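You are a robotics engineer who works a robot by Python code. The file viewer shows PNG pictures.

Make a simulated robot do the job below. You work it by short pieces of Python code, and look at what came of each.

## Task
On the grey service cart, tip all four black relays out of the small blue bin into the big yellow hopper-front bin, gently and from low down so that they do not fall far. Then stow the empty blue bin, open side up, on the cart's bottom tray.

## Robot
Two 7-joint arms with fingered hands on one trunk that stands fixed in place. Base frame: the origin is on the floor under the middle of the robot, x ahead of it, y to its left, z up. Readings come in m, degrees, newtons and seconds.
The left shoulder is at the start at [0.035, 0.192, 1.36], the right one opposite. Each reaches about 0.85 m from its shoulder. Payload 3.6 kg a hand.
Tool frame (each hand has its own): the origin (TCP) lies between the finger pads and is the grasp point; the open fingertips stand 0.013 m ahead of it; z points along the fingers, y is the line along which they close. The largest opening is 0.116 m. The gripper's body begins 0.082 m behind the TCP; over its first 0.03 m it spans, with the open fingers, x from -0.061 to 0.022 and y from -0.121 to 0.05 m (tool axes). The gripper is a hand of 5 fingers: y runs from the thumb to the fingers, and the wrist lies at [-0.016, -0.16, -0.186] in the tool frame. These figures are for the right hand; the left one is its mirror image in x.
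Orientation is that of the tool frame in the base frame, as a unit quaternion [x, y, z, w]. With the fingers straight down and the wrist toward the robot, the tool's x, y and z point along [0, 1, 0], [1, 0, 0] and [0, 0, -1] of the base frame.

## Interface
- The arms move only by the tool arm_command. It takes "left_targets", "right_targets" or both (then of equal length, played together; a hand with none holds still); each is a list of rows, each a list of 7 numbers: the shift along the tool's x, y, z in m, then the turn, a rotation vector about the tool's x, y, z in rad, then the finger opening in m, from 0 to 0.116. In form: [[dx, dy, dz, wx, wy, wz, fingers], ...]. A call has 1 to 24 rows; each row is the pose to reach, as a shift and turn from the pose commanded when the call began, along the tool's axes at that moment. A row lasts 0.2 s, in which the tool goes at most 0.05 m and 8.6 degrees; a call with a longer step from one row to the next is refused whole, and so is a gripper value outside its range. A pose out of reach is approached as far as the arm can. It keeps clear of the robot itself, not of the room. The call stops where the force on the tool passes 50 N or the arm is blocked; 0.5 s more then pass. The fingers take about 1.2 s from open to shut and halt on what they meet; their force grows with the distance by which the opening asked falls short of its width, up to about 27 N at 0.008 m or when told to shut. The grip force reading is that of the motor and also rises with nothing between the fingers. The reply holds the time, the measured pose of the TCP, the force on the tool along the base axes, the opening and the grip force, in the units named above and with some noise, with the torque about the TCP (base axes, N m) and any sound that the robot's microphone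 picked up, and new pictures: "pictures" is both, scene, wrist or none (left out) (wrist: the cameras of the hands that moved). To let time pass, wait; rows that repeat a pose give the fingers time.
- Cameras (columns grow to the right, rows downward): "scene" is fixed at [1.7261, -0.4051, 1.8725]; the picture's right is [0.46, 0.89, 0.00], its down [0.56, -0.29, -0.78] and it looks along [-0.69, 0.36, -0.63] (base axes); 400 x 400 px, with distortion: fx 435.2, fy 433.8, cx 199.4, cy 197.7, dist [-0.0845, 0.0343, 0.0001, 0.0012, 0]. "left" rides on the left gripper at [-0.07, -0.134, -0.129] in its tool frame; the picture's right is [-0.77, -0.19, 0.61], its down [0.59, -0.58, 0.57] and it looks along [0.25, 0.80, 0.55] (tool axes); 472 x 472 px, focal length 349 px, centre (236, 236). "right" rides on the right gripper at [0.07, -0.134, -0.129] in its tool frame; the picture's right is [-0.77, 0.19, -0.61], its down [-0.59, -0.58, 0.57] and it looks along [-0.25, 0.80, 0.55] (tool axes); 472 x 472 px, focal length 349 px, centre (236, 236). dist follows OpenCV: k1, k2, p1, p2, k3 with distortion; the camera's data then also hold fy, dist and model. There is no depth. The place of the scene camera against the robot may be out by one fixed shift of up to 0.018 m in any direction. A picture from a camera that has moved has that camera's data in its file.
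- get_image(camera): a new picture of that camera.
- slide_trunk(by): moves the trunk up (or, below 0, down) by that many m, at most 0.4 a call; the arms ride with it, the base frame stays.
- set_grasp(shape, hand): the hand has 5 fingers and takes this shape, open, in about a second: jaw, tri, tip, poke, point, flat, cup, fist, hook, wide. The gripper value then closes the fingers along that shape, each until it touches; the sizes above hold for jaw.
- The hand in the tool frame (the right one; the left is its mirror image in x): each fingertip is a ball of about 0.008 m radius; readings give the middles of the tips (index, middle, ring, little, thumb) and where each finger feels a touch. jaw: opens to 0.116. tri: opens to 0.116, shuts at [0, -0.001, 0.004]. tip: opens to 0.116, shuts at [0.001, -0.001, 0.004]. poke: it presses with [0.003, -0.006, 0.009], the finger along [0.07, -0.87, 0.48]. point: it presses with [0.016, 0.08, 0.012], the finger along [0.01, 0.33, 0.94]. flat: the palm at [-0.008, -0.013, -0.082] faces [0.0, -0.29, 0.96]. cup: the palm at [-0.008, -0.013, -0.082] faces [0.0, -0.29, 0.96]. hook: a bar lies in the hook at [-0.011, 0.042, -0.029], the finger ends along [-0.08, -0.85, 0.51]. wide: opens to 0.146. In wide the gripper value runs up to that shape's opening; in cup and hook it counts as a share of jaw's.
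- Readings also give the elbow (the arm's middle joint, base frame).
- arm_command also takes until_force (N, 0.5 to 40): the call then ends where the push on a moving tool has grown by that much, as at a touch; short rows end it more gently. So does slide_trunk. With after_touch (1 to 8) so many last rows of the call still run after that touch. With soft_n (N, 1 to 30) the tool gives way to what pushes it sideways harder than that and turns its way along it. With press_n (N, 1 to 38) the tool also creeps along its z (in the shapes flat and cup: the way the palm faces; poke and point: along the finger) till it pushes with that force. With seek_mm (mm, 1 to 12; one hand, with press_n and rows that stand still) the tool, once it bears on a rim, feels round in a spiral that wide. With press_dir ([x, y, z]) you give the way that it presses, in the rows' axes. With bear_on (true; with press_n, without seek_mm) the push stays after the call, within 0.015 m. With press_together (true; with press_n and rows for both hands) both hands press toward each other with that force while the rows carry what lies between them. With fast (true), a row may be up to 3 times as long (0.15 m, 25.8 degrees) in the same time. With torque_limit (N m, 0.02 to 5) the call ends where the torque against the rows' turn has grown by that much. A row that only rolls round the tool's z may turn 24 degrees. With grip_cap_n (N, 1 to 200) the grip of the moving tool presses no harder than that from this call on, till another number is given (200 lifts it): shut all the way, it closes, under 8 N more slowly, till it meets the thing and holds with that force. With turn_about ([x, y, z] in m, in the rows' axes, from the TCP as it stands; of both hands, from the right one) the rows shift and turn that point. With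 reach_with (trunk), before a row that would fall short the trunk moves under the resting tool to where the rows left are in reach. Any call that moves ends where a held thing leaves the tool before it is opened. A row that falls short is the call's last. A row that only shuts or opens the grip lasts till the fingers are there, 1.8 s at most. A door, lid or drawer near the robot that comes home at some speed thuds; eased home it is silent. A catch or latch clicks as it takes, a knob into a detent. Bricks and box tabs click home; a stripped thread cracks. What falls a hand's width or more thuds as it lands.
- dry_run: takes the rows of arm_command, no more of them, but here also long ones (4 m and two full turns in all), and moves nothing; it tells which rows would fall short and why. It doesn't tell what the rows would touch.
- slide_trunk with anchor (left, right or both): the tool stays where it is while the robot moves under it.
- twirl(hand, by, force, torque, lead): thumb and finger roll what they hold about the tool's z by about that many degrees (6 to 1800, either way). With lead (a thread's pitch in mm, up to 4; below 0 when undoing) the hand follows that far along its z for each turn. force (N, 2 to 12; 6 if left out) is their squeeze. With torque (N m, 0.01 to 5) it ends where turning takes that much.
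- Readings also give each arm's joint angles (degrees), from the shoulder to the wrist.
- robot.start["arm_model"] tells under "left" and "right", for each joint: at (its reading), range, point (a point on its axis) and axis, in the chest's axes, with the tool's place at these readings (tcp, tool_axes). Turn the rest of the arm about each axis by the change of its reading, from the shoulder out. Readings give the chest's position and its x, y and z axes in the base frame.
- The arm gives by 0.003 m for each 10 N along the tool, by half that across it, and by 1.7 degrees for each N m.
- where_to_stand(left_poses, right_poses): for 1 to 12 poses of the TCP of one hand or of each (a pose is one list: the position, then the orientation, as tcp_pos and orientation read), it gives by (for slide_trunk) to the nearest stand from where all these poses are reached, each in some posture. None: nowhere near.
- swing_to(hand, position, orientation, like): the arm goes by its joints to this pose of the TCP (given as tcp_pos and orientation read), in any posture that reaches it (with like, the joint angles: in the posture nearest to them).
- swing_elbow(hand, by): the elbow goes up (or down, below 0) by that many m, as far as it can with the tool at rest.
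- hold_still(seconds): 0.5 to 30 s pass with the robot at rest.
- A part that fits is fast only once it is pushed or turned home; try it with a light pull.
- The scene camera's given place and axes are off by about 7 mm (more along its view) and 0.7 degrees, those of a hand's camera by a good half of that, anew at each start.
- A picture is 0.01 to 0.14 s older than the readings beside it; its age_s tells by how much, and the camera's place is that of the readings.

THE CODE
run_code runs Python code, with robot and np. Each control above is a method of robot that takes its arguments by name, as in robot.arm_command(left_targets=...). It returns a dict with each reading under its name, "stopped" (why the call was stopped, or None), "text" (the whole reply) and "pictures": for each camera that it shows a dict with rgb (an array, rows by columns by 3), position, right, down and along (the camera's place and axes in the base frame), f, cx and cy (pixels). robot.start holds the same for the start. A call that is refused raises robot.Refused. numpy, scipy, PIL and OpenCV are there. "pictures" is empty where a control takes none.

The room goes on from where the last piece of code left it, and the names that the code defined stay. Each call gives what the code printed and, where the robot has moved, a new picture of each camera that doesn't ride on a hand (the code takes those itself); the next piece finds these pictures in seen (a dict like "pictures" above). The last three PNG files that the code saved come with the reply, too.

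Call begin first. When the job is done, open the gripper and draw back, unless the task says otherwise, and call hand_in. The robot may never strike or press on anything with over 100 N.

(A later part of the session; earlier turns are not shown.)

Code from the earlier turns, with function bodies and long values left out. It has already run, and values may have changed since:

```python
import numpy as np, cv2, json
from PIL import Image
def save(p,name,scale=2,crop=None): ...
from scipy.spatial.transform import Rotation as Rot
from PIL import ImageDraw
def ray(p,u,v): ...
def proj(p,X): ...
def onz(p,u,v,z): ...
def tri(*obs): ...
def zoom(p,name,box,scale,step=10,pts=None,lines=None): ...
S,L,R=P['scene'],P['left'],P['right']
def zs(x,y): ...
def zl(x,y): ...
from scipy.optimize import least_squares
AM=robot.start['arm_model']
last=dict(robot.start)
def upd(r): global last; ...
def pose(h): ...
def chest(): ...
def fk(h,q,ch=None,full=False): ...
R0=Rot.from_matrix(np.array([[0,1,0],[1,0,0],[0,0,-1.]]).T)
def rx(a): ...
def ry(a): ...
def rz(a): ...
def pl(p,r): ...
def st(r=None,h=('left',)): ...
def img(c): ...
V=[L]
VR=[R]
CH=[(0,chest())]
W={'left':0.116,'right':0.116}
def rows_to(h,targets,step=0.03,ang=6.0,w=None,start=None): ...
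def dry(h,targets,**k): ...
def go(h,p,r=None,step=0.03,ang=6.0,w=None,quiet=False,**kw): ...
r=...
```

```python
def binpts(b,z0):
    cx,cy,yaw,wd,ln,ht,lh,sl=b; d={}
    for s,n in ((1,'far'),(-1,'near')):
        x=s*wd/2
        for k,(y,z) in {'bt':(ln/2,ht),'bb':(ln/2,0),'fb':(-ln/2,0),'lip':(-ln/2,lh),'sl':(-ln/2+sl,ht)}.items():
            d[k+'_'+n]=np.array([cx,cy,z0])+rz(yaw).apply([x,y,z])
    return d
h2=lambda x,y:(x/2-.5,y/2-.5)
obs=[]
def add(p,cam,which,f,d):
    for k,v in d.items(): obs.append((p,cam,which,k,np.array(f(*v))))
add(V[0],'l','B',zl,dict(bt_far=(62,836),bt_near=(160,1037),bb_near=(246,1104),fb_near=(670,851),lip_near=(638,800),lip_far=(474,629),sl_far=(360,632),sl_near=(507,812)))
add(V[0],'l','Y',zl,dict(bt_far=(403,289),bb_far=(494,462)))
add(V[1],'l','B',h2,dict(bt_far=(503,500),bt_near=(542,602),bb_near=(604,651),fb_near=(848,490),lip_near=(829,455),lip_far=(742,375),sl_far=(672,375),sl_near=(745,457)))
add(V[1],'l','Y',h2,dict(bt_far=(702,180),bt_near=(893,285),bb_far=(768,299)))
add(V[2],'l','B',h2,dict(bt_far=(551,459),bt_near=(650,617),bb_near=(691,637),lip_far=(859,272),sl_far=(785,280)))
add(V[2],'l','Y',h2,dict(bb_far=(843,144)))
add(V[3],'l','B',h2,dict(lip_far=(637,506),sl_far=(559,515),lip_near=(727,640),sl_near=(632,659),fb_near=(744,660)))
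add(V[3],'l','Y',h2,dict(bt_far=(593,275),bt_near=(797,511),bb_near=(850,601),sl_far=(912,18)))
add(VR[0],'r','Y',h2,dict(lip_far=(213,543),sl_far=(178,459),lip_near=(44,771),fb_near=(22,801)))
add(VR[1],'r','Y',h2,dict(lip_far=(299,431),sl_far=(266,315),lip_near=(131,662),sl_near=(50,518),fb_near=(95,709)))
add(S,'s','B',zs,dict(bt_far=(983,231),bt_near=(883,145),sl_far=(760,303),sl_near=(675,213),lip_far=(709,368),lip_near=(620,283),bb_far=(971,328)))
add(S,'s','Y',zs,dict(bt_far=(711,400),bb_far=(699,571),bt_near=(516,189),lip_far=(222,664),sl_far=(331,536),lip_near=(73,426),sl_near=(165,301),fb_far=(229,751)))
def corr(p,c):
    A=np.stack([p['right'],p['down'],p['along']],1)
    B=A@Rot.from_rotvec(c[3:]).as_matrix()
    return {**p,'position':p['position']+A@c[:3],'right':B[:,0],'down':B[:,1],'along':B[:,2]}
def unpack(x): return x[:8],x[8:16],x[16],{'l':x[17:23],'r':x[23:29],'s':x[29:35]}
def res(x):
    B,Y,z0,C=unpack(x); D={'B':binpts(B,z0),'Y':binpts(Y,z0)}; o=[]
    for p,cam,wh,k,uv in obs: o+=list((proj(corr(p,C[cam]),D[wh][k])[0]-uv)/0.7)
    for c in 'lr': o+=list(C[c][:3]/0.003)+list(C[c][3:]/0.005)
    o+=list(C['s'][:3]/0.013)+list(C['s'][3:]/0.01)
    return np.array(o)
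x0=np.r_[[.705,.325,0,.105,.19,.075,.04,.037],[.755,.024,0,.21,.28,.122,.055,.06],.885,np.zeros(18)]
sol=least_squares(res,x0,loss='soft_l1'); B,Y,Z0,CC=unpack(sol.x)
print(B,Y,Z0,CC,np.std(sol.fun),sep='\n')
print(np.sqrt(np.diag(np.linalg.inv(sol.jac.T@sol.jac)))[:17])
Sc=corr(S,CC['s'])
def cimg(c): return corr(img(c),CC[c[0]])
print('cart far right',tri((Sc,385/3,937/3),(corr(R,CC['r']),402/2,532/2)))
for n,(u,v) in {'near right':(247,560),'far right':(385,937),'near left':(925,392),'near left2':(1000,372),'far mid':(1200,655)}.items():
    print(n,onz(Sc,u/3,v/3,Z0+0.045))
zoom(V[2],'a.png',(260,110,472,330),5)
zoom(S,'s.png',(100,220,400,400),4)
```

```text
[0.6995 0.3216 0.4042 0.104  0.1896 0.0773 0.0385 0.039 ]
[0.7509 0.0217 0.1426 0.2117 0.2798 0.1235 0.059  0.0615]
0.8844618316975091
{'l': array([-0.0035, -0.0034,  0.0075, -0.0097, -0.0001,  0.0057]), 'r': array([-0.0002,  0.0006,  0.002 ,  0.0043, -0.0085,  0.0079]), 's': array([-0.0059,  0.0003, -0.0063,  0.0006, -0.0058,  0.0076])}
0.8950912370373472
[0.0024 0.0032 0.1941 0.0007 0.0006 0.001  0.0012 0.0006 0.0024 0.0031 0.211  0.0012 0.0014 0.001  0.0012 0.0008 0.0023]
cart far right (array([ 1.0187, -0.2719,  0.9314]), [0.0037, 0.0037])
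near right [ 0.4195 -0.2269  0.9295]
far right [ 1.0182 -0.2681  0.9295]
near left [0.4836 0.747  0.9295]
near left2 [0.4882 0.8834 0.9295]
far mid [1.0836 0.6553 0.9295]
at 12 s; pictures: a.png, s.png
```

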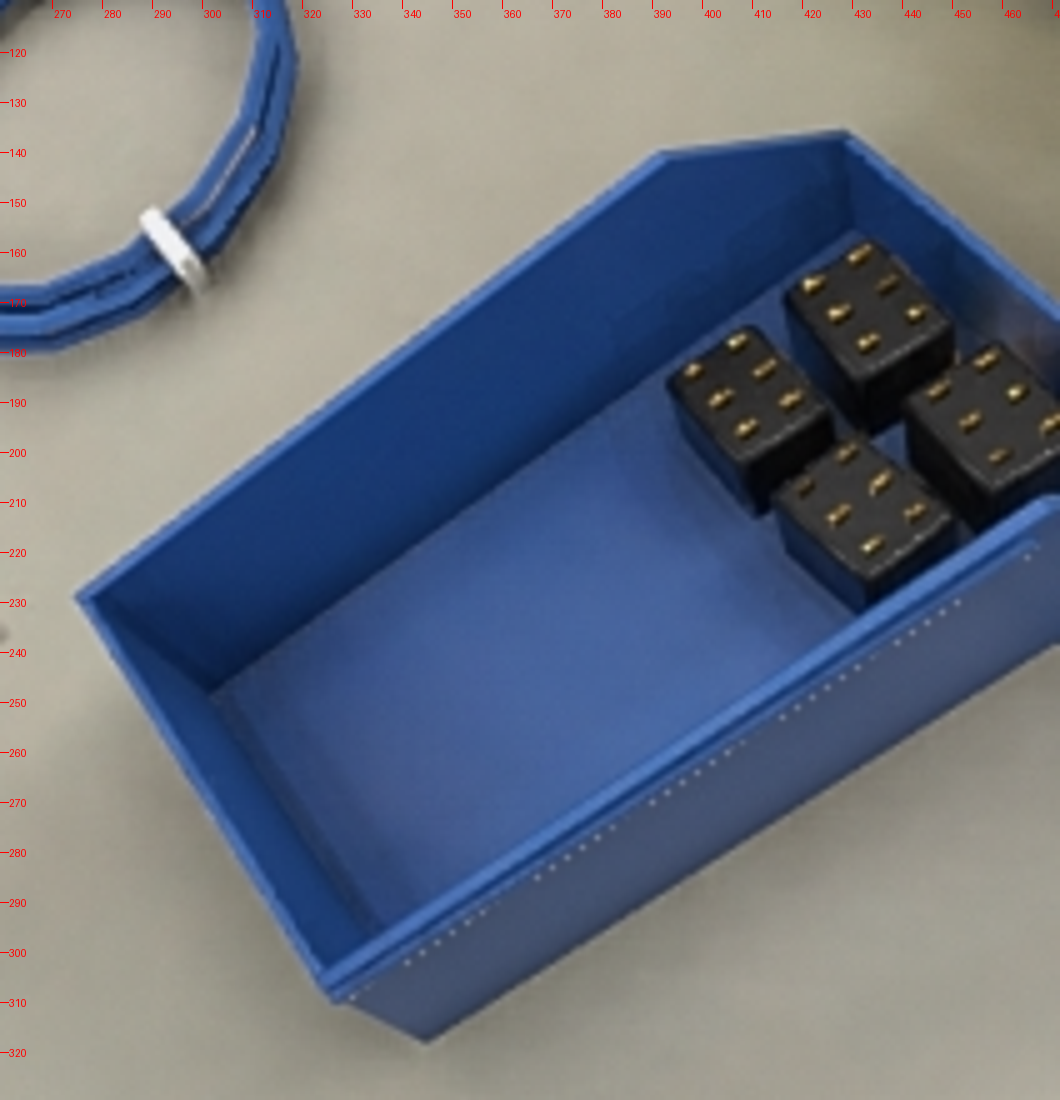

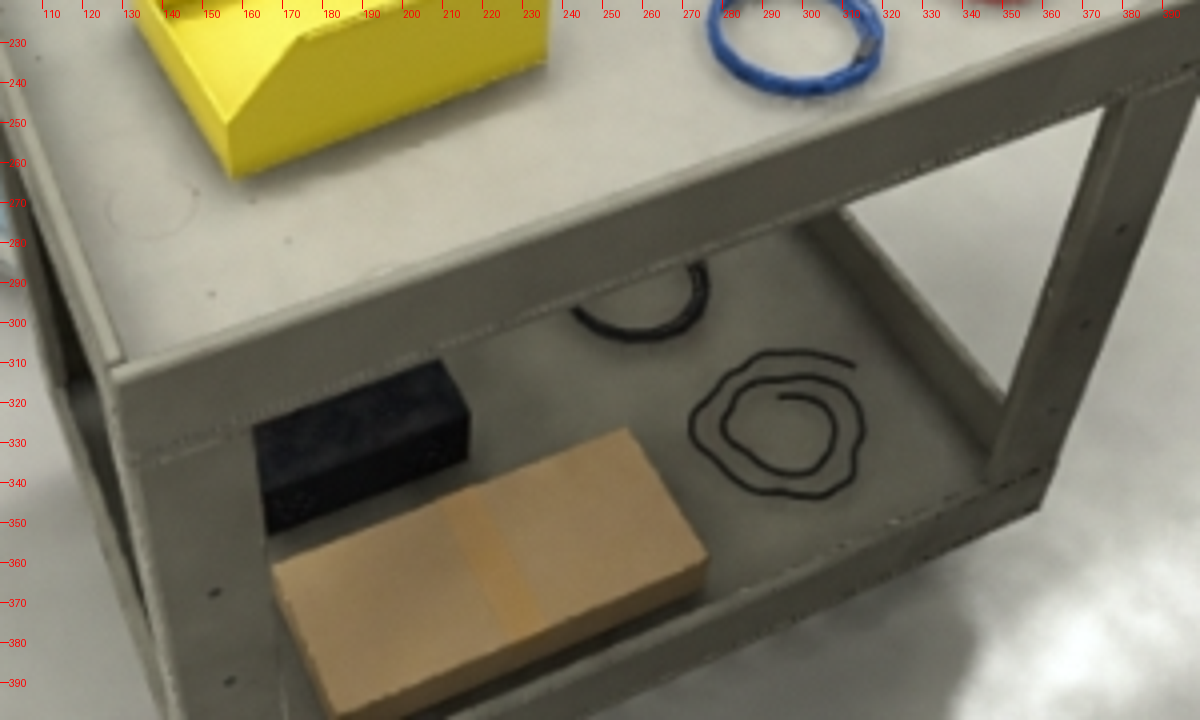

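```python
T=[([0.42,0.48,1.10],ry(15)*R0),([0.30,0.52,1.03],ry(15)*R0),([0.30,0.52,0.90],ry(15)*R0)]
print(dry('left',T))
```

```text
left hand would fall short: row 3 (row 3: joint 2 at its end (1 is at the shoulder); short by 0.108 m and 0.0 degrees; another posture of the arm reaches the last pose; with reach_with the robot looks for a place from which the rows are in reach)
left fingertips at the last pose, as now bent (base frame): [[0.364, 0.513, 0.878], [0.364, 0.532, 0.878], [0.365, 0.55, 0.883], [0.37, 0.566, 0.902], [0.236, 0.522, 0.913]]
at 12 s; pictures: scene
```

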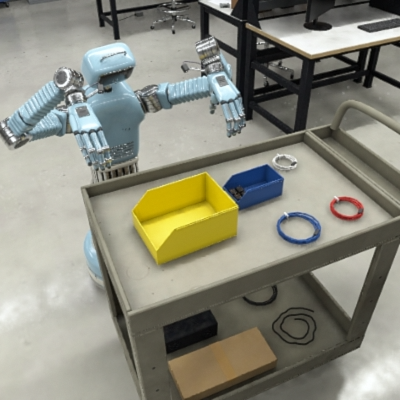

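```python
go('left',*T[0],quiet=True); go('left',[0.31,0.52,1.02],ry(15)*R0); robot.hold_still(seconds=0.5)
VB=[cimg('left')]; save(VB[-1],'a.png'); print(VB[-1]['position'])
```

```text
t 16.9 stopped None chest [0.0704, -0.0001, 1.0401] pitch 13.5 trav [-0.23, 0.532]
  left [0.3079, 0.5213, 1.0198] [0.703, 0.7, -0.091, -0.093] F [0.0, -0.5, -0.6] T [0.03, 0.0, 0.0] w 0.1159 g 0.1 
    q [110.7, 146.7, -77.5, 105.9, 115.1, -81.7, -13.0] elb [-0.0451, 0.4495, 1.1167]
   err 0.0025 0.3
[0.2212 0.4523 1.1775]
at 17 s; pictures: scene, a.png
```

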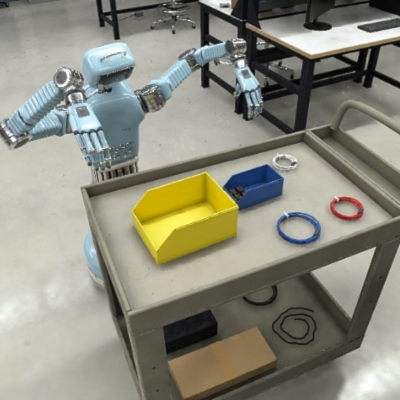

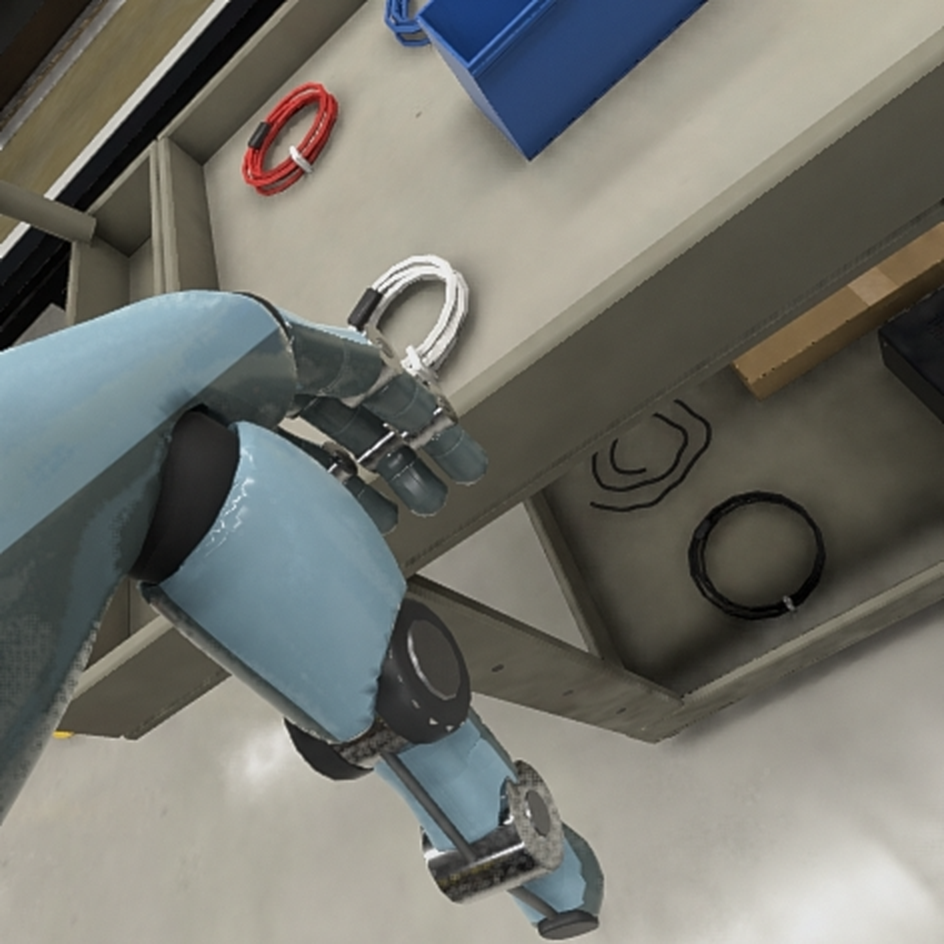

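```python
print(dry('left',[([0.33,0.44,1.04],rz(-35)*ry(15)*R0)]))
go('left',[0.33,0.44,1.04],rz(-35)*ry(15)*R0); robot.hold_still(seconds=0.5)
VB.append(cimg('left')); save(VB[-1],'a.png'); print(VB[-1]['position'])
zb=lambda x,y:(100+x/4-.5,220+y/4-.5)
print('cardboard near-left top',tri((Sc,*zb(627,428)),(VB[0],*h2(748,388))))
print('wire outer end',tri((Sc,*zb(856,367)),(VB[0],*h2(591,504))))
print('wire inner end',tri((Sc,*zb(779,397)),(VB[0],*h2(646,470))))
print('black far-left top',tri((Sc,*zb(470,414)),(VB[0],*h2(879,329))))
```

```text
every row is in reach
left fingertips at the last pose, as now bent (base frame): [[0.377, 0.396, 1.018], [0.388, 0.412, 1.018], [0.399, 0.426, 1.023], [0.412, 0.436, 1.042], [0.277, 0.476, 1.054]]
t 19.1 stopped None chest [0.07, 0.0007, 1.0388] pitch 13.6 trav [-0.23, 0.532]
  left [0.3309, 0.441, 1.0392] [0.879, 0.457, -0.062, -0.118] F [-0.7, -0.1, 0.0] T [-0.03, 0.0, -0.01] w 0.1159 g 0.1 
    q [117.1, 137.0, -77.0, 104.9, 127.8, -91.6, -33.0] elb [0.0057, 0.4719, 1.1173]
   err 0.0016 0.3
[0.2208 0.4335 1.1969]
cardboard near-left top (array([0.82  , 0.325 , 0.2124]), [0.0014, 0.0014])
wire outer end (array([0.8492, 0.6323, 0.1633]), [0.0005, 0.0005])
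wire inner end (array([0.8402, 0.525 , 0.1631]), [0.0011, 0.0011])
black far-left top (array([0.7475, 0.1607, 0.2569]), [0.001, 0.001])
at 20 s; pictures: scene, a.png
```

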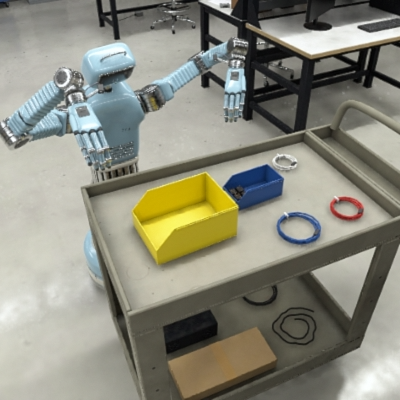

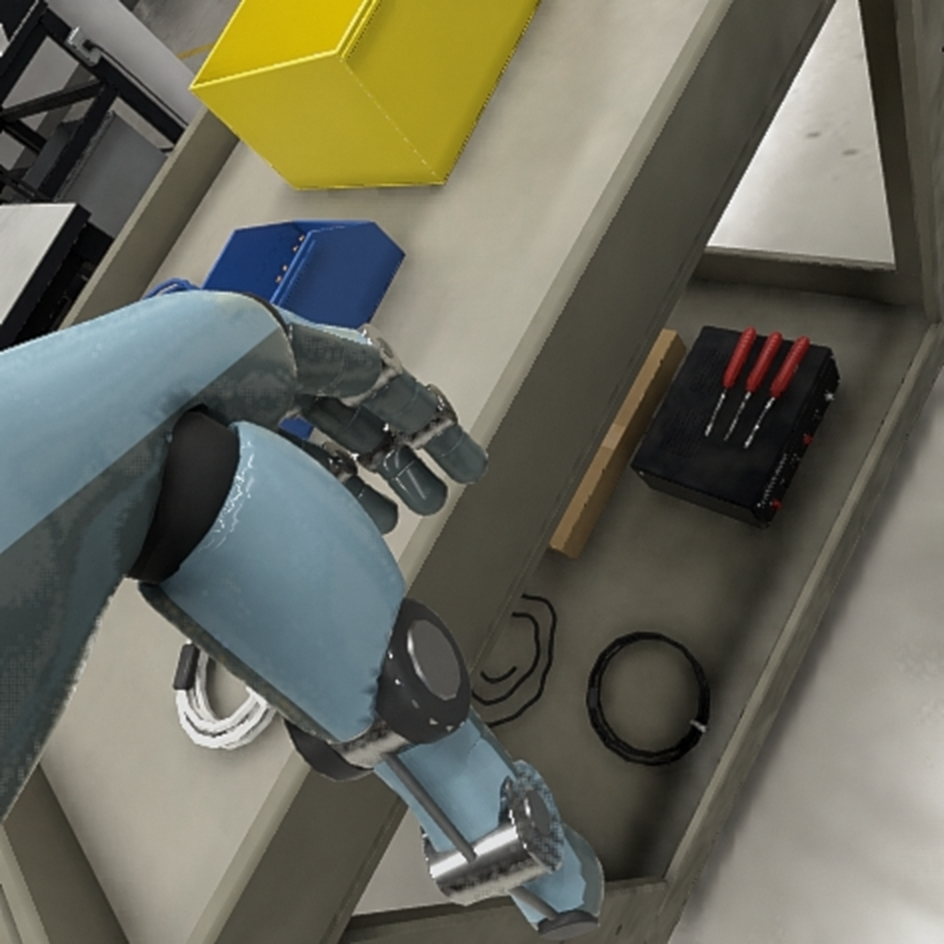

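```python
def ortho(p,z,name,xr=(0.35,1.1),yr=(-0.35,0.8),res=0.00125,polys=()):
    xs=np.arange(xr[1],xr[0],-res); ys=np.arange(yr[1],yr[0],-res)
    X,Yy=np.meshgrid(xs,ys,indexing='ij'); Q=np.stack([X.ravel(),Yy.ravel(),np.full(X.size,z)],1)
    uv=proj(p,Q).reshape(X.shape+(2,)).astype(np.float32)
    im=cv2.remap(p['rgb'],uv[...,0],uv[...,1],cv2.INTER_CUBIC)
    im=(255*(im/255.)**0.7).astype(np.uint8)
    im=Image.fromarray(im); d=ImageDraw.Draw(im)
    f=lambda x,y:((yr[1]-y)/res,(xr[1]-x)/res)
    for x in np.arange(np.ceil(xr[0]*10)/10,xr[1],0.1):
        d.line([f(x,yr[0]),f(x,yr[1])],fill=(0,255,255)); d.text(f(x,yr[1]),'%.1f'%x,fill='red')
    for y in np.arange(np.ceil(yr[0]*10)/10,yr[1],0.1):
        d.line([f(xr[0],y),f(xr[1],y)],fill=(0,255,255)); d.text(f(xr[1],y),'%.1f'%y,fill='red')
    for po in polys: d.line([f(*q[:2]) for q in list(po)+[po[0]]],fill='magenta')
    im.save(name)
ortho(VB[1],0.16,'a.png'); ortho(VB[0],0.16,'b.png')
for n,(u,v) in {'nl':(784,457),'fl':(631,466),'nr':(831,347),'fr':(703,326)}.items(): print('black top',n,onz(VB[1],*h2(u,v),0.257))
print('near rim of bottom tray',onz(VB[1],*h2(668,880),0.205),onz(VB[1],*h2(930,323),0.205))
print('top rim outer',onz(VB[1],*h2(420,575),0.93),onz(VB[1],*h2(742,0),0.93), onz(VB[0],*h2(480,420),0.93),onz(VB[0],*h2(943,52),0.93))
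```

```text
black top nl [0.5394 0.0891 0.257 ]
black top fl [0.7492 0.1595 0.257 ]
black top nr [ 0.5378 -0.0862  0.257 ]
black top fr [ 0.7347 -0.0957  0.257 ]
near rim of bottom tray [0.4885 0.6559 0.205 ] [ 0.4432 -0.1704  0.205 ]
top rim outer [0.454  0.4395 0.93  ] [0.4267 0.082  0.93  ] [0.4508 0.5211 0.93  ] [0.4484 0.2785 0.93  ]
at 20 s; pictures: a.png, b.png
```

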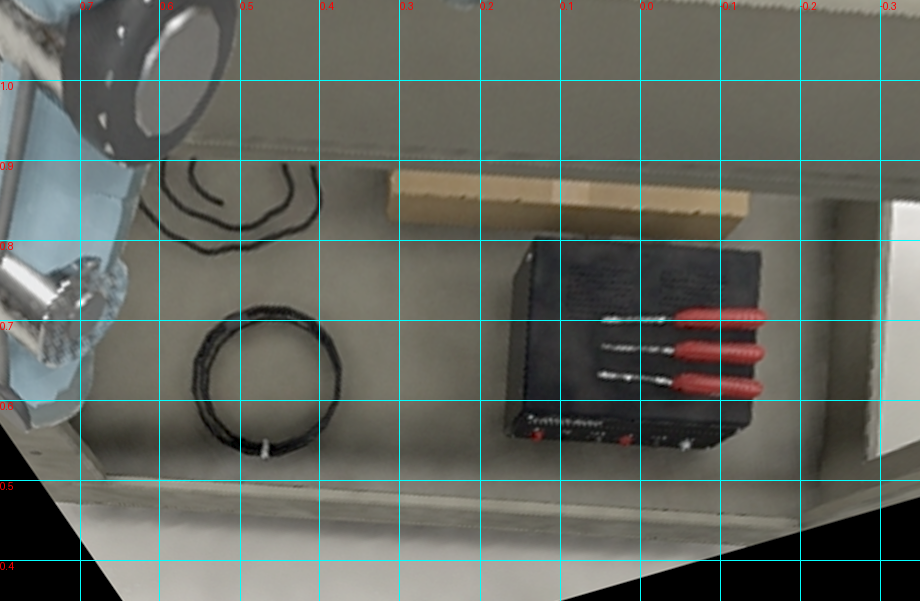

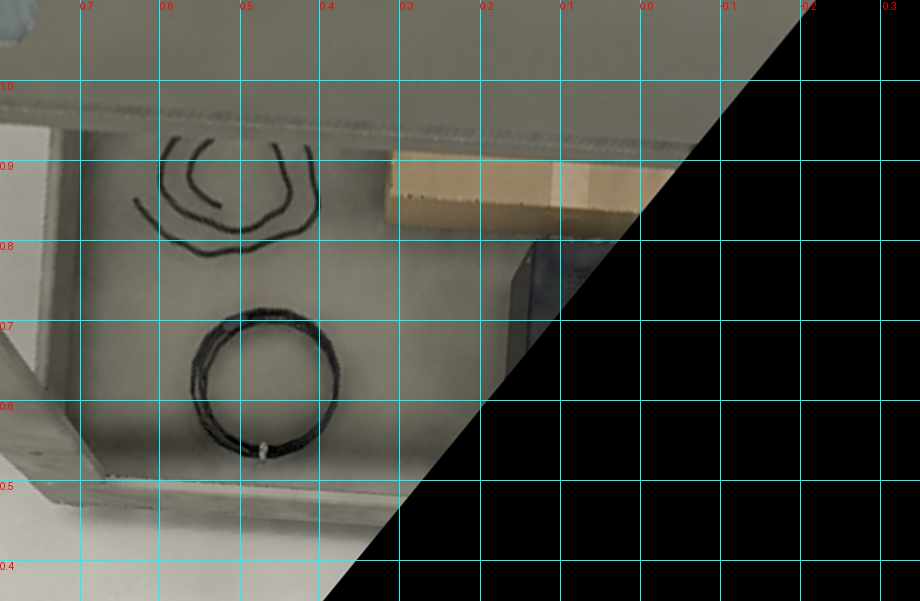

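```python
go('left',[0.45,0.42,1.12],rx(-20)*R0,quiet=True)
go('left',[0.58,0.40,1.10],rx(-45)*R0)
r=upd(robot.set_grasp(shape='wide',hand='left')); print(r['left_fingertips'],r['left_width']); W['left']=0.146
a=cimg('left'); save(a,'a.png')
r=upd(robot.arm_command(left_targets=[[0,0,0,0,0,0,0.104]])); print(r['left_fingertips'],r['left_width'])
b=cimg('left'); save(b,'b.png'); HW=(a,b,pose('left'))
zoom(cimg('scene'),'s.png',(160,30,300,170),7)
```

```text
t 23.0 stopped None chest [0.0702, 0.0008, 1.0387] pitch 13.6 trav [-0.23, 0.532]
  left [0.5792, 0.4017, 1.1013] [0.653, 0.653, -0.27, 0.272] F [0.5, 0.1, 0.4] T [0.02, -0.02, 0.01] w 0.1159 g 0.1 
    q [106.4, 110.9, -82.3, 79.3, 146.9, -56.3, 5.4] elb [0.1449, 0.4822, 1.1461]
   err 0.0023 0.2
[[-0.0087, 0.0804, -0.0053], [0.0095, 0.0793, -0.0053], [0.0271, 0.0816, -0.0097], [0.0427, 0.0721, -0.0271], [0.0002, -0.0796, -0.0033]] 0.1416
[[-0.0097, 0.0583, 0.0049], [0.0107, 0.0589, 0.004], [0.0276, 0.06, 0.0009], [0.0439, 0.0623, -0.0175], [-0.0002, -0.0598, 0.0045]] 0.1042
at 25 s; pictures: scene, a.png, b.png, s.png
```

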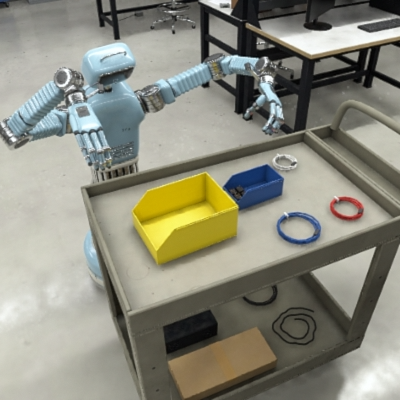

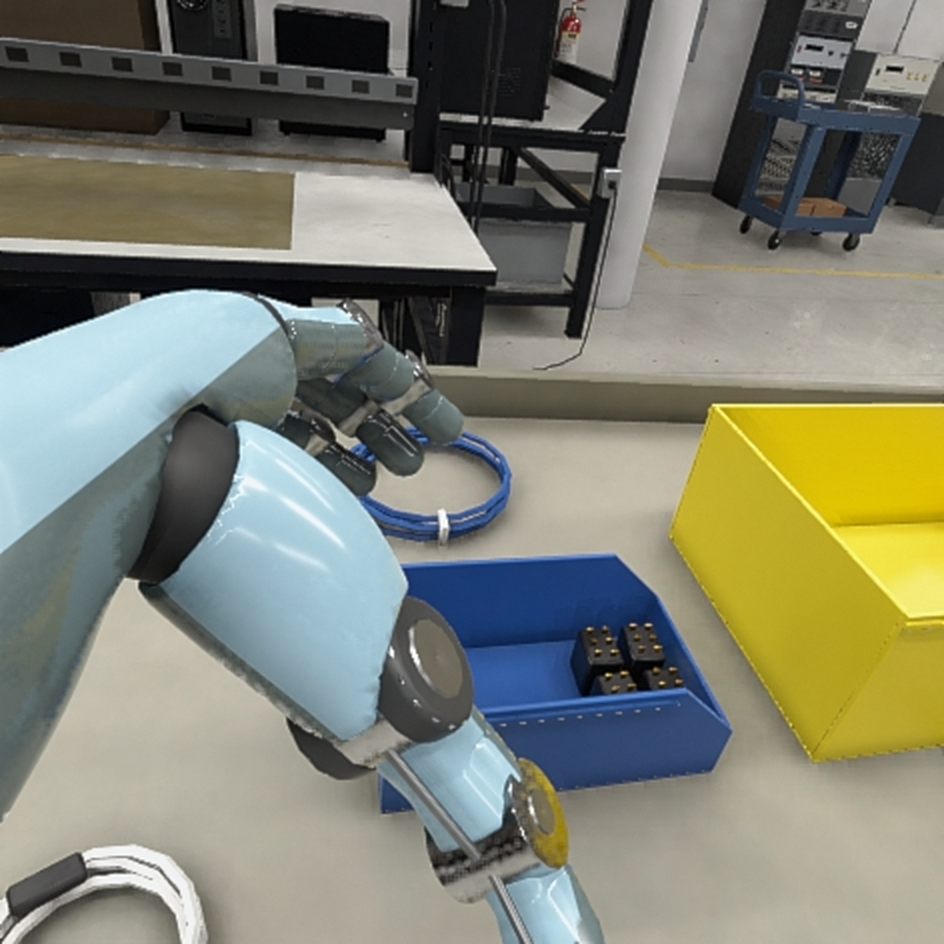

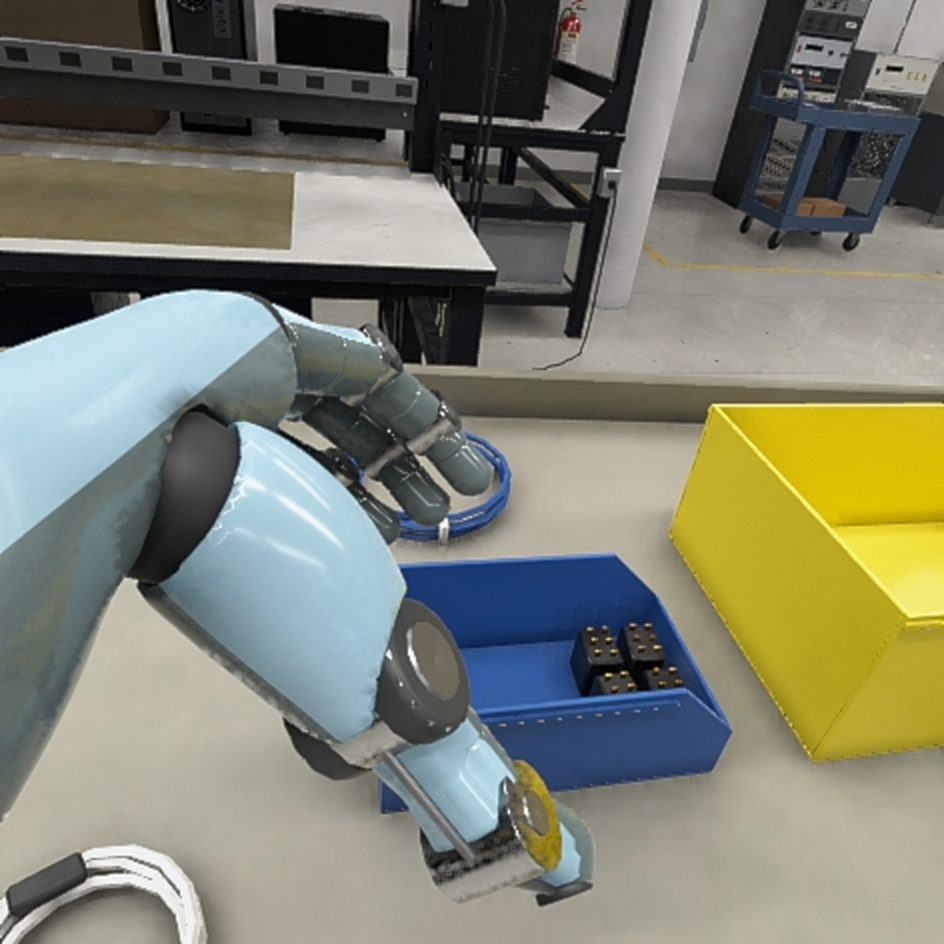

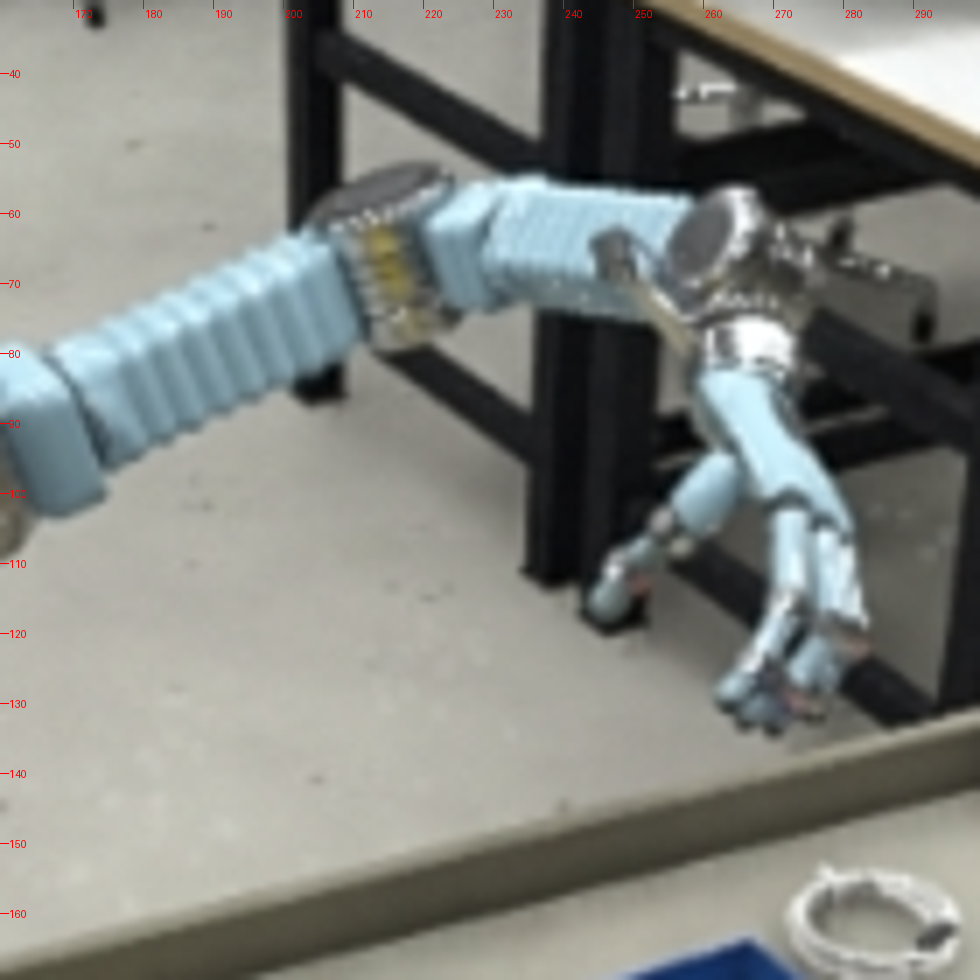

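```python
def toolpt(p,ps,u,v,x):
    o,d=ray(p,*h2(u,v)); o=ps[1].inv().apply(o-ps[0]); d=ps[1].inv().apply(d)
    return o+d*(x-o[0])/d[0]
for n,(u,v,x) in {'idx tip':(471,473,-.0097),'idx dip':(435,425,-.0097),'idx pip':(372,365,-.0097),'idx base':(290,355,-.0097),'idx inner base':(298,395,-.0097),'idx inner pip':(362,395,-.0097),'th tip':(560,860,0),'th ip cap':(535,815,-.011),'th mp cap':(433,662,-.014),'th base inner':(400,570,0),'th root inner':(235,420,0)}.items():
    print(n,toolpt(HW[1],HW[2],u,v,x))
ps=HW[2]
print(proj(HW[1],ps[0]+ps[1].apply(np.array(last['left_fingertips'])))*2)
sc=cimg('scene'); print(proj(sc,ps[0]+ps[1].apply(np.array(last['left_fingertips']))))
for n,(u,v) in {'th mp':(254,104),'th root':(263,96),'idx mcp':(272,102),'idx pip':(272.5,115),'idx tip':(264.5,130),'th tip':(246,115)}.items():
    print(n,toolpt(sc,ps,u*2+1,v*2+1,-0.005))
```

```text
idx tip [-0.0097  0.0567  0.0006]
idx dip [-0.0097  0.069  -0.0151]
idx pip [-0.0097  0.0702 -0.0451]
idx base [-0.0097  0.0301 -0.0776]
idx inner base [-0.0097  0.0143 -0.0749]
idx inner pip [-0.0097  0.0429 -0.052 ]
th tip [ 0.     -0.063   0.0055]
th ip cap [-0.011  -0.0665 -0.0205]
th mp cap [-0.014  -0.0489 -0.0476]
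th base inner [ 0.     -0.0054 -0.0336]
th root inner [ 0.      0.0054 -0.0832]
[[477.1292 476.4077]
 [429.466  508.9016]
 [386.7395 530.2188]
 [314.294  525.4517]
 [552.6887 841.2638]]
[[262.9021 130.1434]
 [266.2356 132.5899]
 [269.4731 134.144 ]
 [275.5217 132.4165]
 [246.4086 117.2498]]
th mp [-0.005  -0.0678 -0.0508]
th root [-0.005  -0.0569 -0.0933]
idx mcp [-0.005  -0.0002 -0.0937]
idx pip [-0.005   0.043  -0.0574]
idx tip [-0.005   0.0593  0.0009]
th tip [-0.005  -0.0642 -0.0011]
at 25 s; pictures: none, as the robot has not moved
```

```python
BW,BL,BH,BLH,BSL=0.104,0.19,0.077,0.0385,0.039
# bin frame: origin at middle of the lip edge; x across, y to the back, z up
PHI=40; D=0.021; DB=0.048
G_p=np.array([0,BL-DB,BH-D-BLH]); G_r=rx(-PHI)*R0
def tcp_of(lip,Rb): return np.array(lip)+Rb.apply(G_p),Rb*G_r
def bin_of(p,r): Rb=r*G_r.inv(); return p-Rb.apply(G_p),Rb
def bin_cloud(wd,ln,ht,lh,sl,s=0.006):
    pts=[]
    for y in np.linspace(0,ln,int(ln/s)+1):
        top=min(ht,lh+(ht-lh)*y/sl)
        for z in np.linspace(0,top,int(top/s)+1): pts+= [[wd/2,y,z],[-wd/2,y,z]]
        for x in np.linspace(-wd/2,wd/2,int(wd/s)+1): pts.append([x,y,0])
    for x in np.linspace(-wd/2,wd/2,int(wd/s)+1):
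        for z in np.linspace(0,lh,int(lh/s)+1): pts.append([x,0,z])
        for z in np.linspace(0,ht,int(ht/s)+1): pts.append([x,ln,z])
    return np.array(pts)
BC=bin_cloud(BW+0.004,BL,BH,BLH,BSL)-[0,0,BLH]
YC=np.vstack([bin_cloud(Y[3]+0.004,*Y[4:],s=0.004),bin_cloud(Y[3]-0.008,Y[4]-0.008,*Y[5:],s=0.004)+[0,0.004,0.002]])+[Y[0],Y[1]-Y[4]/2,Z0]
from scipy.spatial import cKDTree
YT=cKDTree(YC)
HS=[]
def cap(a,b,r0,r1,n=5):
    for s in np.linspace(0,1,n): HS.append(list(np.array(a)*(1-s)+np.array(b)*s)+[r0+(r1-r0)*s])
for x,z in ((-.01,0.005),(.011,.004),(.028,0),(.044,-.017)):
    cap([x,.06,z],[x,.07,z-.02],.009,.01,3); cap([x,.07,z-.02],[x,.06,-.052],.01,.011,3); cap([x,.06,-.052],[x,.015,-.09],.011,.014,4)
    cap([x,.015,-.09],[x*.6+.006,-.08,-.125],.014,.022,6)
cap([0,-.06,.004],[0,-.068,-.02],.01,.012,3); cap([0,-.068,-.02],[0,-.062,-.05],.012,.016,3); cap([0,-.062,-.05],[0,-.05,-.095],.018,.022,4)
cap([.016,-.09,-.125],[.016,-.16,-.186],.035,.048,5)
cap([0,-.12,-.15],[-.07,-.134,-.129],.012,.022,5)
HS=np.array(HS)
def clear_y(lip,Rb):
    p,r=tcp_of(lip,Rb); hs=p+r.apply(HS[:,:3]); dh=YT.query(hs)[0]-HS[:,3]
    bc=np.array(lip)+Rb.apply(BC); db=YT.query(bc)[0]
    return round(dh.min(),3),HS[dh.argmin(),:3],round(db.min(),3),bc[db.argmin()]
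def chest_at(by):
    b=np.array([0,-.08,-.16,-.24,-.32]); x=np.polyval(np.polyfit(b,[.0055,.0125,.0257,.0457,.072],2),by); pt=np.polyval(np.polyfit(b,[.93,2.4,4.9,8.6,13.6],3),by)
    return np.array([x,0,1.358+by]),ry(pt).as_matrix()
LIM=np.array(AM['left']['range'])
def ik(p,r,q0,ch,h='left',wq=0.002):
    Rt=r.as_matrix(); q0=np.array(q0,float)
    def f(q):
        a,b=fk(h,q,ch); return np.r_[(a-p)*10,Rot.from_matrix(Rt.T@b).as_rotvec()*3,wq*np.radians(q-q0)*10]
    s=least_squares(f,np.clip(q0,LIM[:,0]+2.1,LIM[:,1]-2.1),bounds=(LIM[:,0]+2,LIM[:,1]-2),x_scale=50)
    return s.x,np.linalg.norm(s.fun[:6])
for yaw,lx in ((-10,.765),(-20,.775),(-30,.785)):
  for th in (90,110,125,135):
    lip=[lx,0.06,0.925]; Rb=rz(yaw)*rx(th); p,r=tcp_of(lip,Rb); w=p+r.apply([.016,-.16,-.186])
    ds=[round(float(np.linalg.norm(w-(chest_at(b)[0]+chest_at(b)[1]@[.03,.192,0]))),3) for b in (-.32,-.4)]
    print(yaw,th,clear_y(lip,Rb),'wrist',w,ds)
```

```text
-10 90 (np.float64(0.047), array([-0.01 ,  0.06 ,  0.005]), np.float64(0.028), array([0.8249, 0.0885, 0.9311])) wrist [ 0.5814 -0.0596  1.1988] [0.568, 0.572]
-10 110 (np.float64(0.041), array([-0.01 ,  0.07 , -0.015]), np.float64(0.028), array([0.8245, 0.0863, 0.9382])) wrist [ 0.5667 -0.143   1.1311] [0.582, 0.578]
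-10 125 (np.float64(0.025), array([ 0.   , -0.065, -0.035]), np.float64(0.029), array([0.8237, 0.0817, 0.9471])) wrist [ 0.5589 -0.1876  1.0634] [0.596, 0.582]
-10 135 (np.float64(0.015), array([ 0.   , -0.068, -0.02 ]), np.float64(0.03), array([0.8229, 0.0774, 0.9522])) wrist [ 0.5554 -0.2071  1.0128] [0.605, 0.585]
-20 90 (np.float64(0.045), array([-0.01 ,  0.06 ,  0.005]), np.float64(0.014), array([0.8389, 0.0777, 0.9311])) wrist [ 0.5734 -0.0259  1.1988] [0.547, 0.552]
-20 110 (np.float64(0.044), array([-0.01 ,  0.06 ,  0.005]), np.float64(0.015), array([0.8381, 0.0755, 0.9382])) wrist [ 0.5445 -0.1055  1.1311] [0.543, 0.54]
-20 125 (np.float64(0.014), array([ 0.   , -0.062, -0.05 ]), np.float64(0.016), array([0.8365, 0.0712, 0.9471])) wrist [ 0.529  -0.1481  1.0634] [0.547, 0.535]
-20 135 (np.float64(-0.0), array([ 0.   , -0.062, -0.05 ]), np.float64(0.018), array([0.8351, 0.0671, 0.9522])) wrist [ 0.5222 -0.1667  1.0128] [0.553, 0.533]
-30 90 (np.float64(0.044), array([-0.01 ,  0.06 ,  0.005]), np.float64(0.003), array([0.851 , 0.0663, 0.9311])) wrist [0.5716 0.0104 1.1988] [0.531, 0.537]
-30 110 (np.float64(0.047), array([ 0.   , -0.062, -0.05 ]), np.float64(0.003), array([0.8499, 0.0643, 0.9382])) wrist [ 0.5293 -0.0629  1.1311] [0.508, 0.506]
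-30 125 (np.float64(0.008), array([ 0.   , -0.058, -0.065]), np.float64(0.005), array([0.8475, 0.0603, 0.9471])) wrist [ 0.5066 -0.1022  1.0634] [0.502, 0.489]
-30 135 (np.float64(-0.016), array([ 0.   , -0.062, -0.05 ]), np.float64(0.007), array([0.8454, 0.0566, 0.9522])) wrist [ 0.4967 -0.1193  1.0128] [0.504, 0.483]
at 25 s; pictures: none, as the robot has not moved
```

```python
TR=[([0.55,-0.36,1.15],rx(30)*R0),([0.60,-0.40,1.07],rz(15)*rx(80)*R0)]
t=dry('right',TR); print(t)
if t.startswith('every row'):
    go('right',*TR[0],quiet=True); go('right',*TR[1]); save(cimg('right'),'r.png')
```

```text
every row is in reach
right fingertips at the last pose, as now bent (base frame): [[0.663, -0.377, 1.079], [0.663, -0.38, 1.06], [0.666, -0.388, 1.043], [0.671, -0.41, 1.031], [0.535, -0.414, 1.07]]
t 29.4 stopped None chest [0.0719, -0.0007, 1.0353] pitch 13.8 trav [-0.23, 0.532]
  right [0.5981, -0.3975, 1.0709] [0.465, 0.605, 0.394, -0.512] F [0.6, 0.1, 0.2] T [-0.03, -0.02, -0.01] w 0.1156 g 0.0 
    q [56.5, 80.1, -15.7, 45.0, -28.5, 84.6, -172.4] elb [0.2499, -0.4683, 1.027]
   err 0.0033 0.5
at 29 s; pictures: scene, r.png
```

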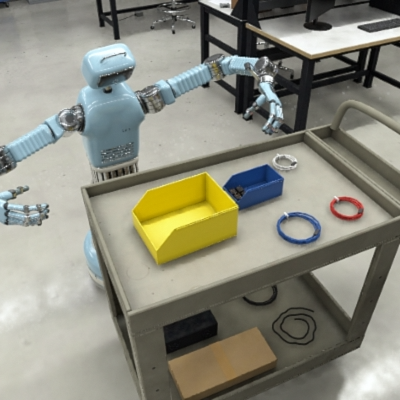

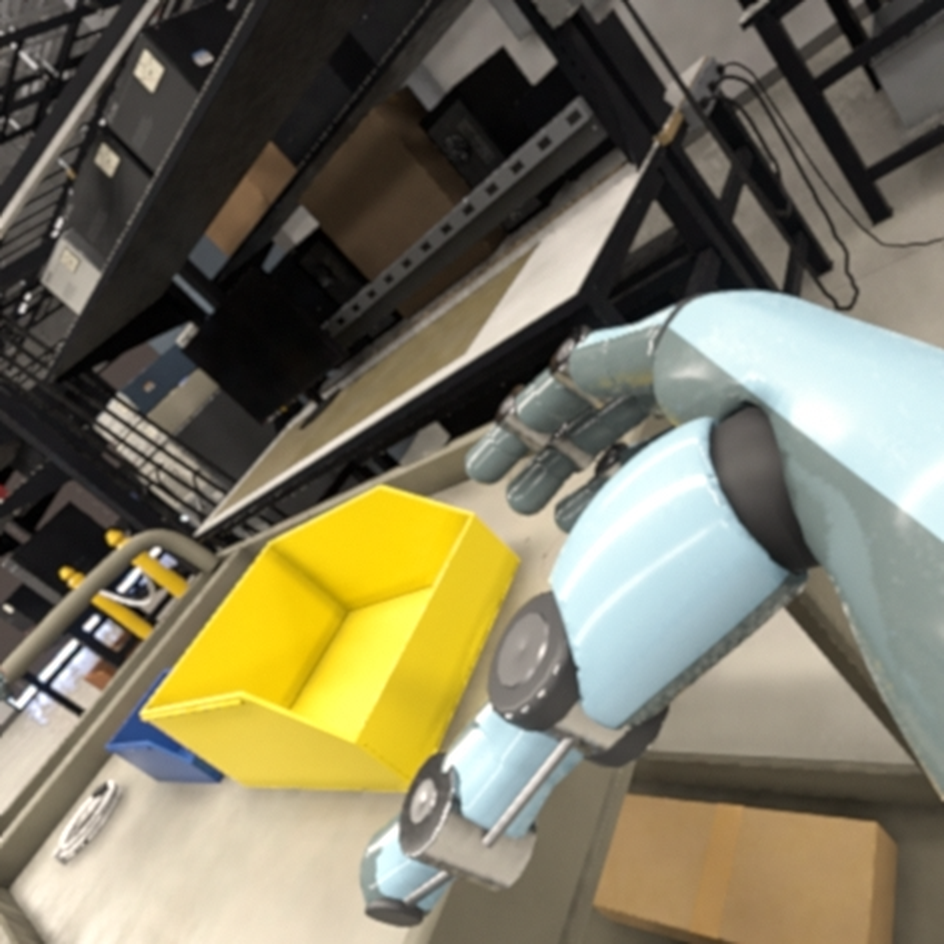

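```python
r=upd(robot.slide_trunk(by=-0.06,anchor='both')); st(h=('left','right')); CH.append((-0.38,chest()))
r=upd(robot.arm_command(left_targets=[[0,0,0,0,0,0,0.146]])); W['left']=0.146
Rb0=rz(B[2]); lip0=np.array([B[0],B[1],Z0])+Rb0.apply([0,-B[4]/2,BLH]); print(lip0)
gp,gr=tcp_of(lip0,Rb0); print(gp)
POUR=[([0.70,0.227,1.00],0,0),([0.71,0.22,1.075],0,0),([0.75,0.08,1.07],-8,15),([0.765,0.04,1.02],-15,45),([0.77,0.05,0.96],-15,75),([0.77,0.06,0.925],-15,95),([0.77,0.065,0.922],-15,115),([0.77,0.065,0.925],-15,125),([0.77,0.065,0.935],-15,135),([0.77,0.065,0.955],-15,145)]
TP=[(gp+[0,0.03,0.08],gr),(gp,gr)]+[tcp_of(l,rz(y)*rx(t)) for l,y,t in POUR]
print(dry('left',TP))
for l,y,t in POUR: print(l,t,clear_y(l,rz(y)*rx(t)))
q=last['left_joint angles']
for p,r in TP:
    q,e=ik(p,r,q,chest()); print(q.round(0),round(e,3),fk('left',q,full=True)[2][[3,5]].ravel())
```

```text
t 31.1 stopped None chest [0.0935, -0.0002, 0.9783] pitch 18.2 trav [-0.17, 0.592]
  left [0.5781, 0.4012, 1.1006] [0.652, 0.655, -0.268, 0.271] F [0.2, -0.3, -0.4] T [-0.02, 0.0, -0.01] w 0.1056 g 0.0 
    q [120.4, 111.9, -78.5, 75.9, 138.1, -66.8, 14.8] elb [0.1668, 0.4806, 1.0881]
  right [0.5991, -0.3982, 1.0718] [0.466, 0.606, 0.393, -0.511] F [-0.5, 0.6, 0.0] T [-0.01, -0.02, -0.01] w 0.1156 g 0.0 
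    q [60.8, 86.5, -11.8, 48.5, -27.8, 85.1, -165.4] elb [0.2607, -0.4749, 0.9907]
[0.7002 0.2268 0.923 ]
[0.6992 0.3688 0.9405]
every row is in reach
left fingertips at the last pose, as now bent (base frame): [[0.814, -0.081, 1.014], [0.813, -0.085, 1.032], [0.81, -0.094, 1.048], [0.8, -0.117, 1.058], [0.658, -0.04, 1.023]]
[0.7, 0.227, 1.0] 0 (np.float64(0.188), array([-0.01 ,  0.06 ,  0.005]), np.float64(0.065), array([0.7  , 0.227, 1.   ]))
[0.71, 0.22, 1.075] 0 (np.float64(0.2), array([-0.01 ,  0.06 ,  0.005]), np.float64(0.065), array([0.692 , 0.22  , 1.0365]))
[0.75, 0.08, 1.07] 15 (np.float64(0.109), array([0.011, 0.06 , 0.004]), np.float64(0.038), array([0.7053, 0.1501, 1.0471]))
[0.765, 0.04, 1.02] 45 (np.float64(0.108), array([-0.01 ,  0.06 ,  0.005]), np.float64(0.023), array([0.8298, 0.0733, 1.0144]))
[0.77, 0.05, 0.96] 75 (np.float64(0.076), array([-0.01 ,  0.06 ,  0.005]), np.float64(0.017), array([0.8359, 0.0873, 1.0092]))
[0.77, 0.06, 0.925] 95 (np.float64(0.046), array([-0.01 ,  0.06 ,  0.005]), np.float64(0.021), array([0.8321, 0.0831, 0.9284]))
[0.77, 0.065, 0.922] 115 (np.float64(0.037), array([ 0.   , -0.062, -0.05 ]), np.float64(0.022), array([0.8312, 0.0847, 0.9383]))
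[0.77, 0.065, 0.925] 125 (np.float64(0.018), array([ 0.   , -0.062, -0.05 ]), np.float64(0.023), array([0.8303, 0.0815, 0.9471]))
[0.77, 0.065, 0.935] 135 (np.float64(0.01), array([ 0.   , -0.065, -0.035]), np.float64(0.024), array([0.8292, 0.0773, 0.9622]))
[0.77, 0.065, 0.955] 145 (np.float64(0.008), array([ 0.   , -0.068, -0.02 ]), np.float64(0.025), array([0.8279, 0.0724, 0.9865]))
[110.  93. -81.  58. 141. -58.   2.] 0.0 [0.2682 0.455  1.0806 0.5382 0.5299 1.1528]
[101.  97. -84.  73. 146. -42.  -0.] 0.0 [0.2508 0.4674 1.0645 0.5382 0.4999 1.0728]
[111.  94. -82.  66. 138. -54.   7.] 0.0 [0.2619 0.4573 1.0826 0.5399 0.5012 1.1498]
[122.  87. -82.  52. 133. -65.  10.] 0.0 [0.293  0.4308 1.1078 0.5499 0.4942 1.2248]
[133.  63. -88.  40. 122. -67.  11.] 0.0 [0.3668 0.3297 1.1511 0.6229 0.3261 1.2857]
[142.  45. -96.  33. 109. -68.   2.] 0.0 [0.3866 0.2281 1.1815 0.6331 0.1664 1.3198]
[ 148.   39. -109.   57.   87.  -66.   19.] 0.0 [0.3737 0.1949 1.2033 0.5963 0.0202 1.2636]
[ 150.   30. -117.   66.   75.  -70.   28.] 0.0 [ 0.3733  0.1453  1.2009  0.5706 -0.0658  1.1851]
[ 149.   17. -123.   66.   67.  -77.   29.] 0.0 [ 0.3723  0.0802  1.1782  0.5502 -0.1367  1.1072]
[ 148.   10. -127.   64.   64.  -80.   28.] 0.0 [ 0.3715  0.0493  1.1576  0.5429 -0.164   1.0637]
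[ 146.    4. -131.   62.   61.  -83.   25.] 0.0 [ 0.3698  0.0241  1.1351  0.5378 -0.1832  1.0229]
[ 144.   -0. -135.   60.   58.  -85.   22.] 0.0 [ 0.3673  0.0059  1.1154  0.535  -0.1935  0.9895]
at 32 s; pictures: scene
```

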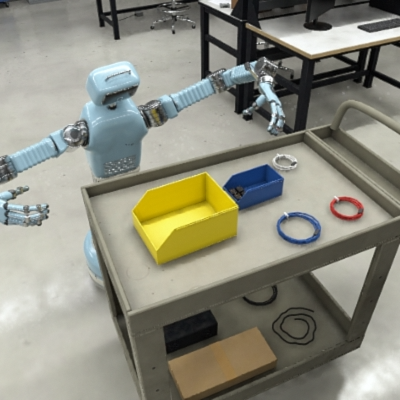

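```python
def fine(h,p,r,n=2,tol=0.0015,**k):
    for i in range(n):
        pp,rr=pose(h)
        if np.linalg.norm(pp-p)<tol and np.degrees((rr.inv()*r).magnitude())<0.7: break
        go(h,p,r,quiet=True,**k)
def edges(b,z0):
    d=binpts(b,z0); E=[]
    for n in ('far','near'):
        ks=['bt','bb','fb','lip','sl','bt']; E+=[(d[a+'_'+n],d[c+'_'+n]) for a,c in zip(ks,ks[1:])]
    return E+[(d[k+'_far'],d[k+'_near']) for k in ('bt','lip','bb','fb')]
go('left',gp+[0,0.025,0.10],gr,quiet=True); go('left',gp+[0,0.015,0.055],gr,step=0.015); fine('left',gp+[0,0.015,0.055],gr); st()
a=cimg('left'); zoom(a,'a.png',(0,0,472,472),2,step=50,lines=edges(B,Z0)+edges(Y,Z0))
zoom(cimg('scene'),'s.png',(200,90,320,220),7,lines=edges(B,Z0),pts=pose('left')[0]+pose('left')[1].apply(np.array(last['left_fingertips'])))
```

```text
t 36.6 stopped None chest [0.0944, -0.0009, 0.9777] pitch 18.2 trav [-0.17, 0.592]
  left [0.708, 0.3838, 0.9919] [0.663, 0.666, -0.241, 0.243] F [0.6, 0.1, 0.0] T [-0.02, 0.01, -0.02] w 0.1455 g 0.1 
    q [104.8, 93.6, -78.6, 63.3, 140.5, -52.8, 2.7] elb [0.2657, 0.4581, 1.0711]
   err 0.0095 0.1
t 37.3 stopped None chest [0.0945, -0.0009, 0.9777] pitch 18.2 trav [-0.17, 0.592]
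  left [0.6981, 0.3841, 0.9952] [0.659, 0.668, -0.244, 0.244] F [0.1, 0.0, -0.9] T [0.02, -0.02, 0.06] w 0.1455 g 0.2 
    q [105.0, 95.6, -78.5, 66.2, 140.0, -52.4, 4.4] elb [0.2553, 0.4624, 1.0706]
at 37 s; pictures: scene, a.png, s.png
```

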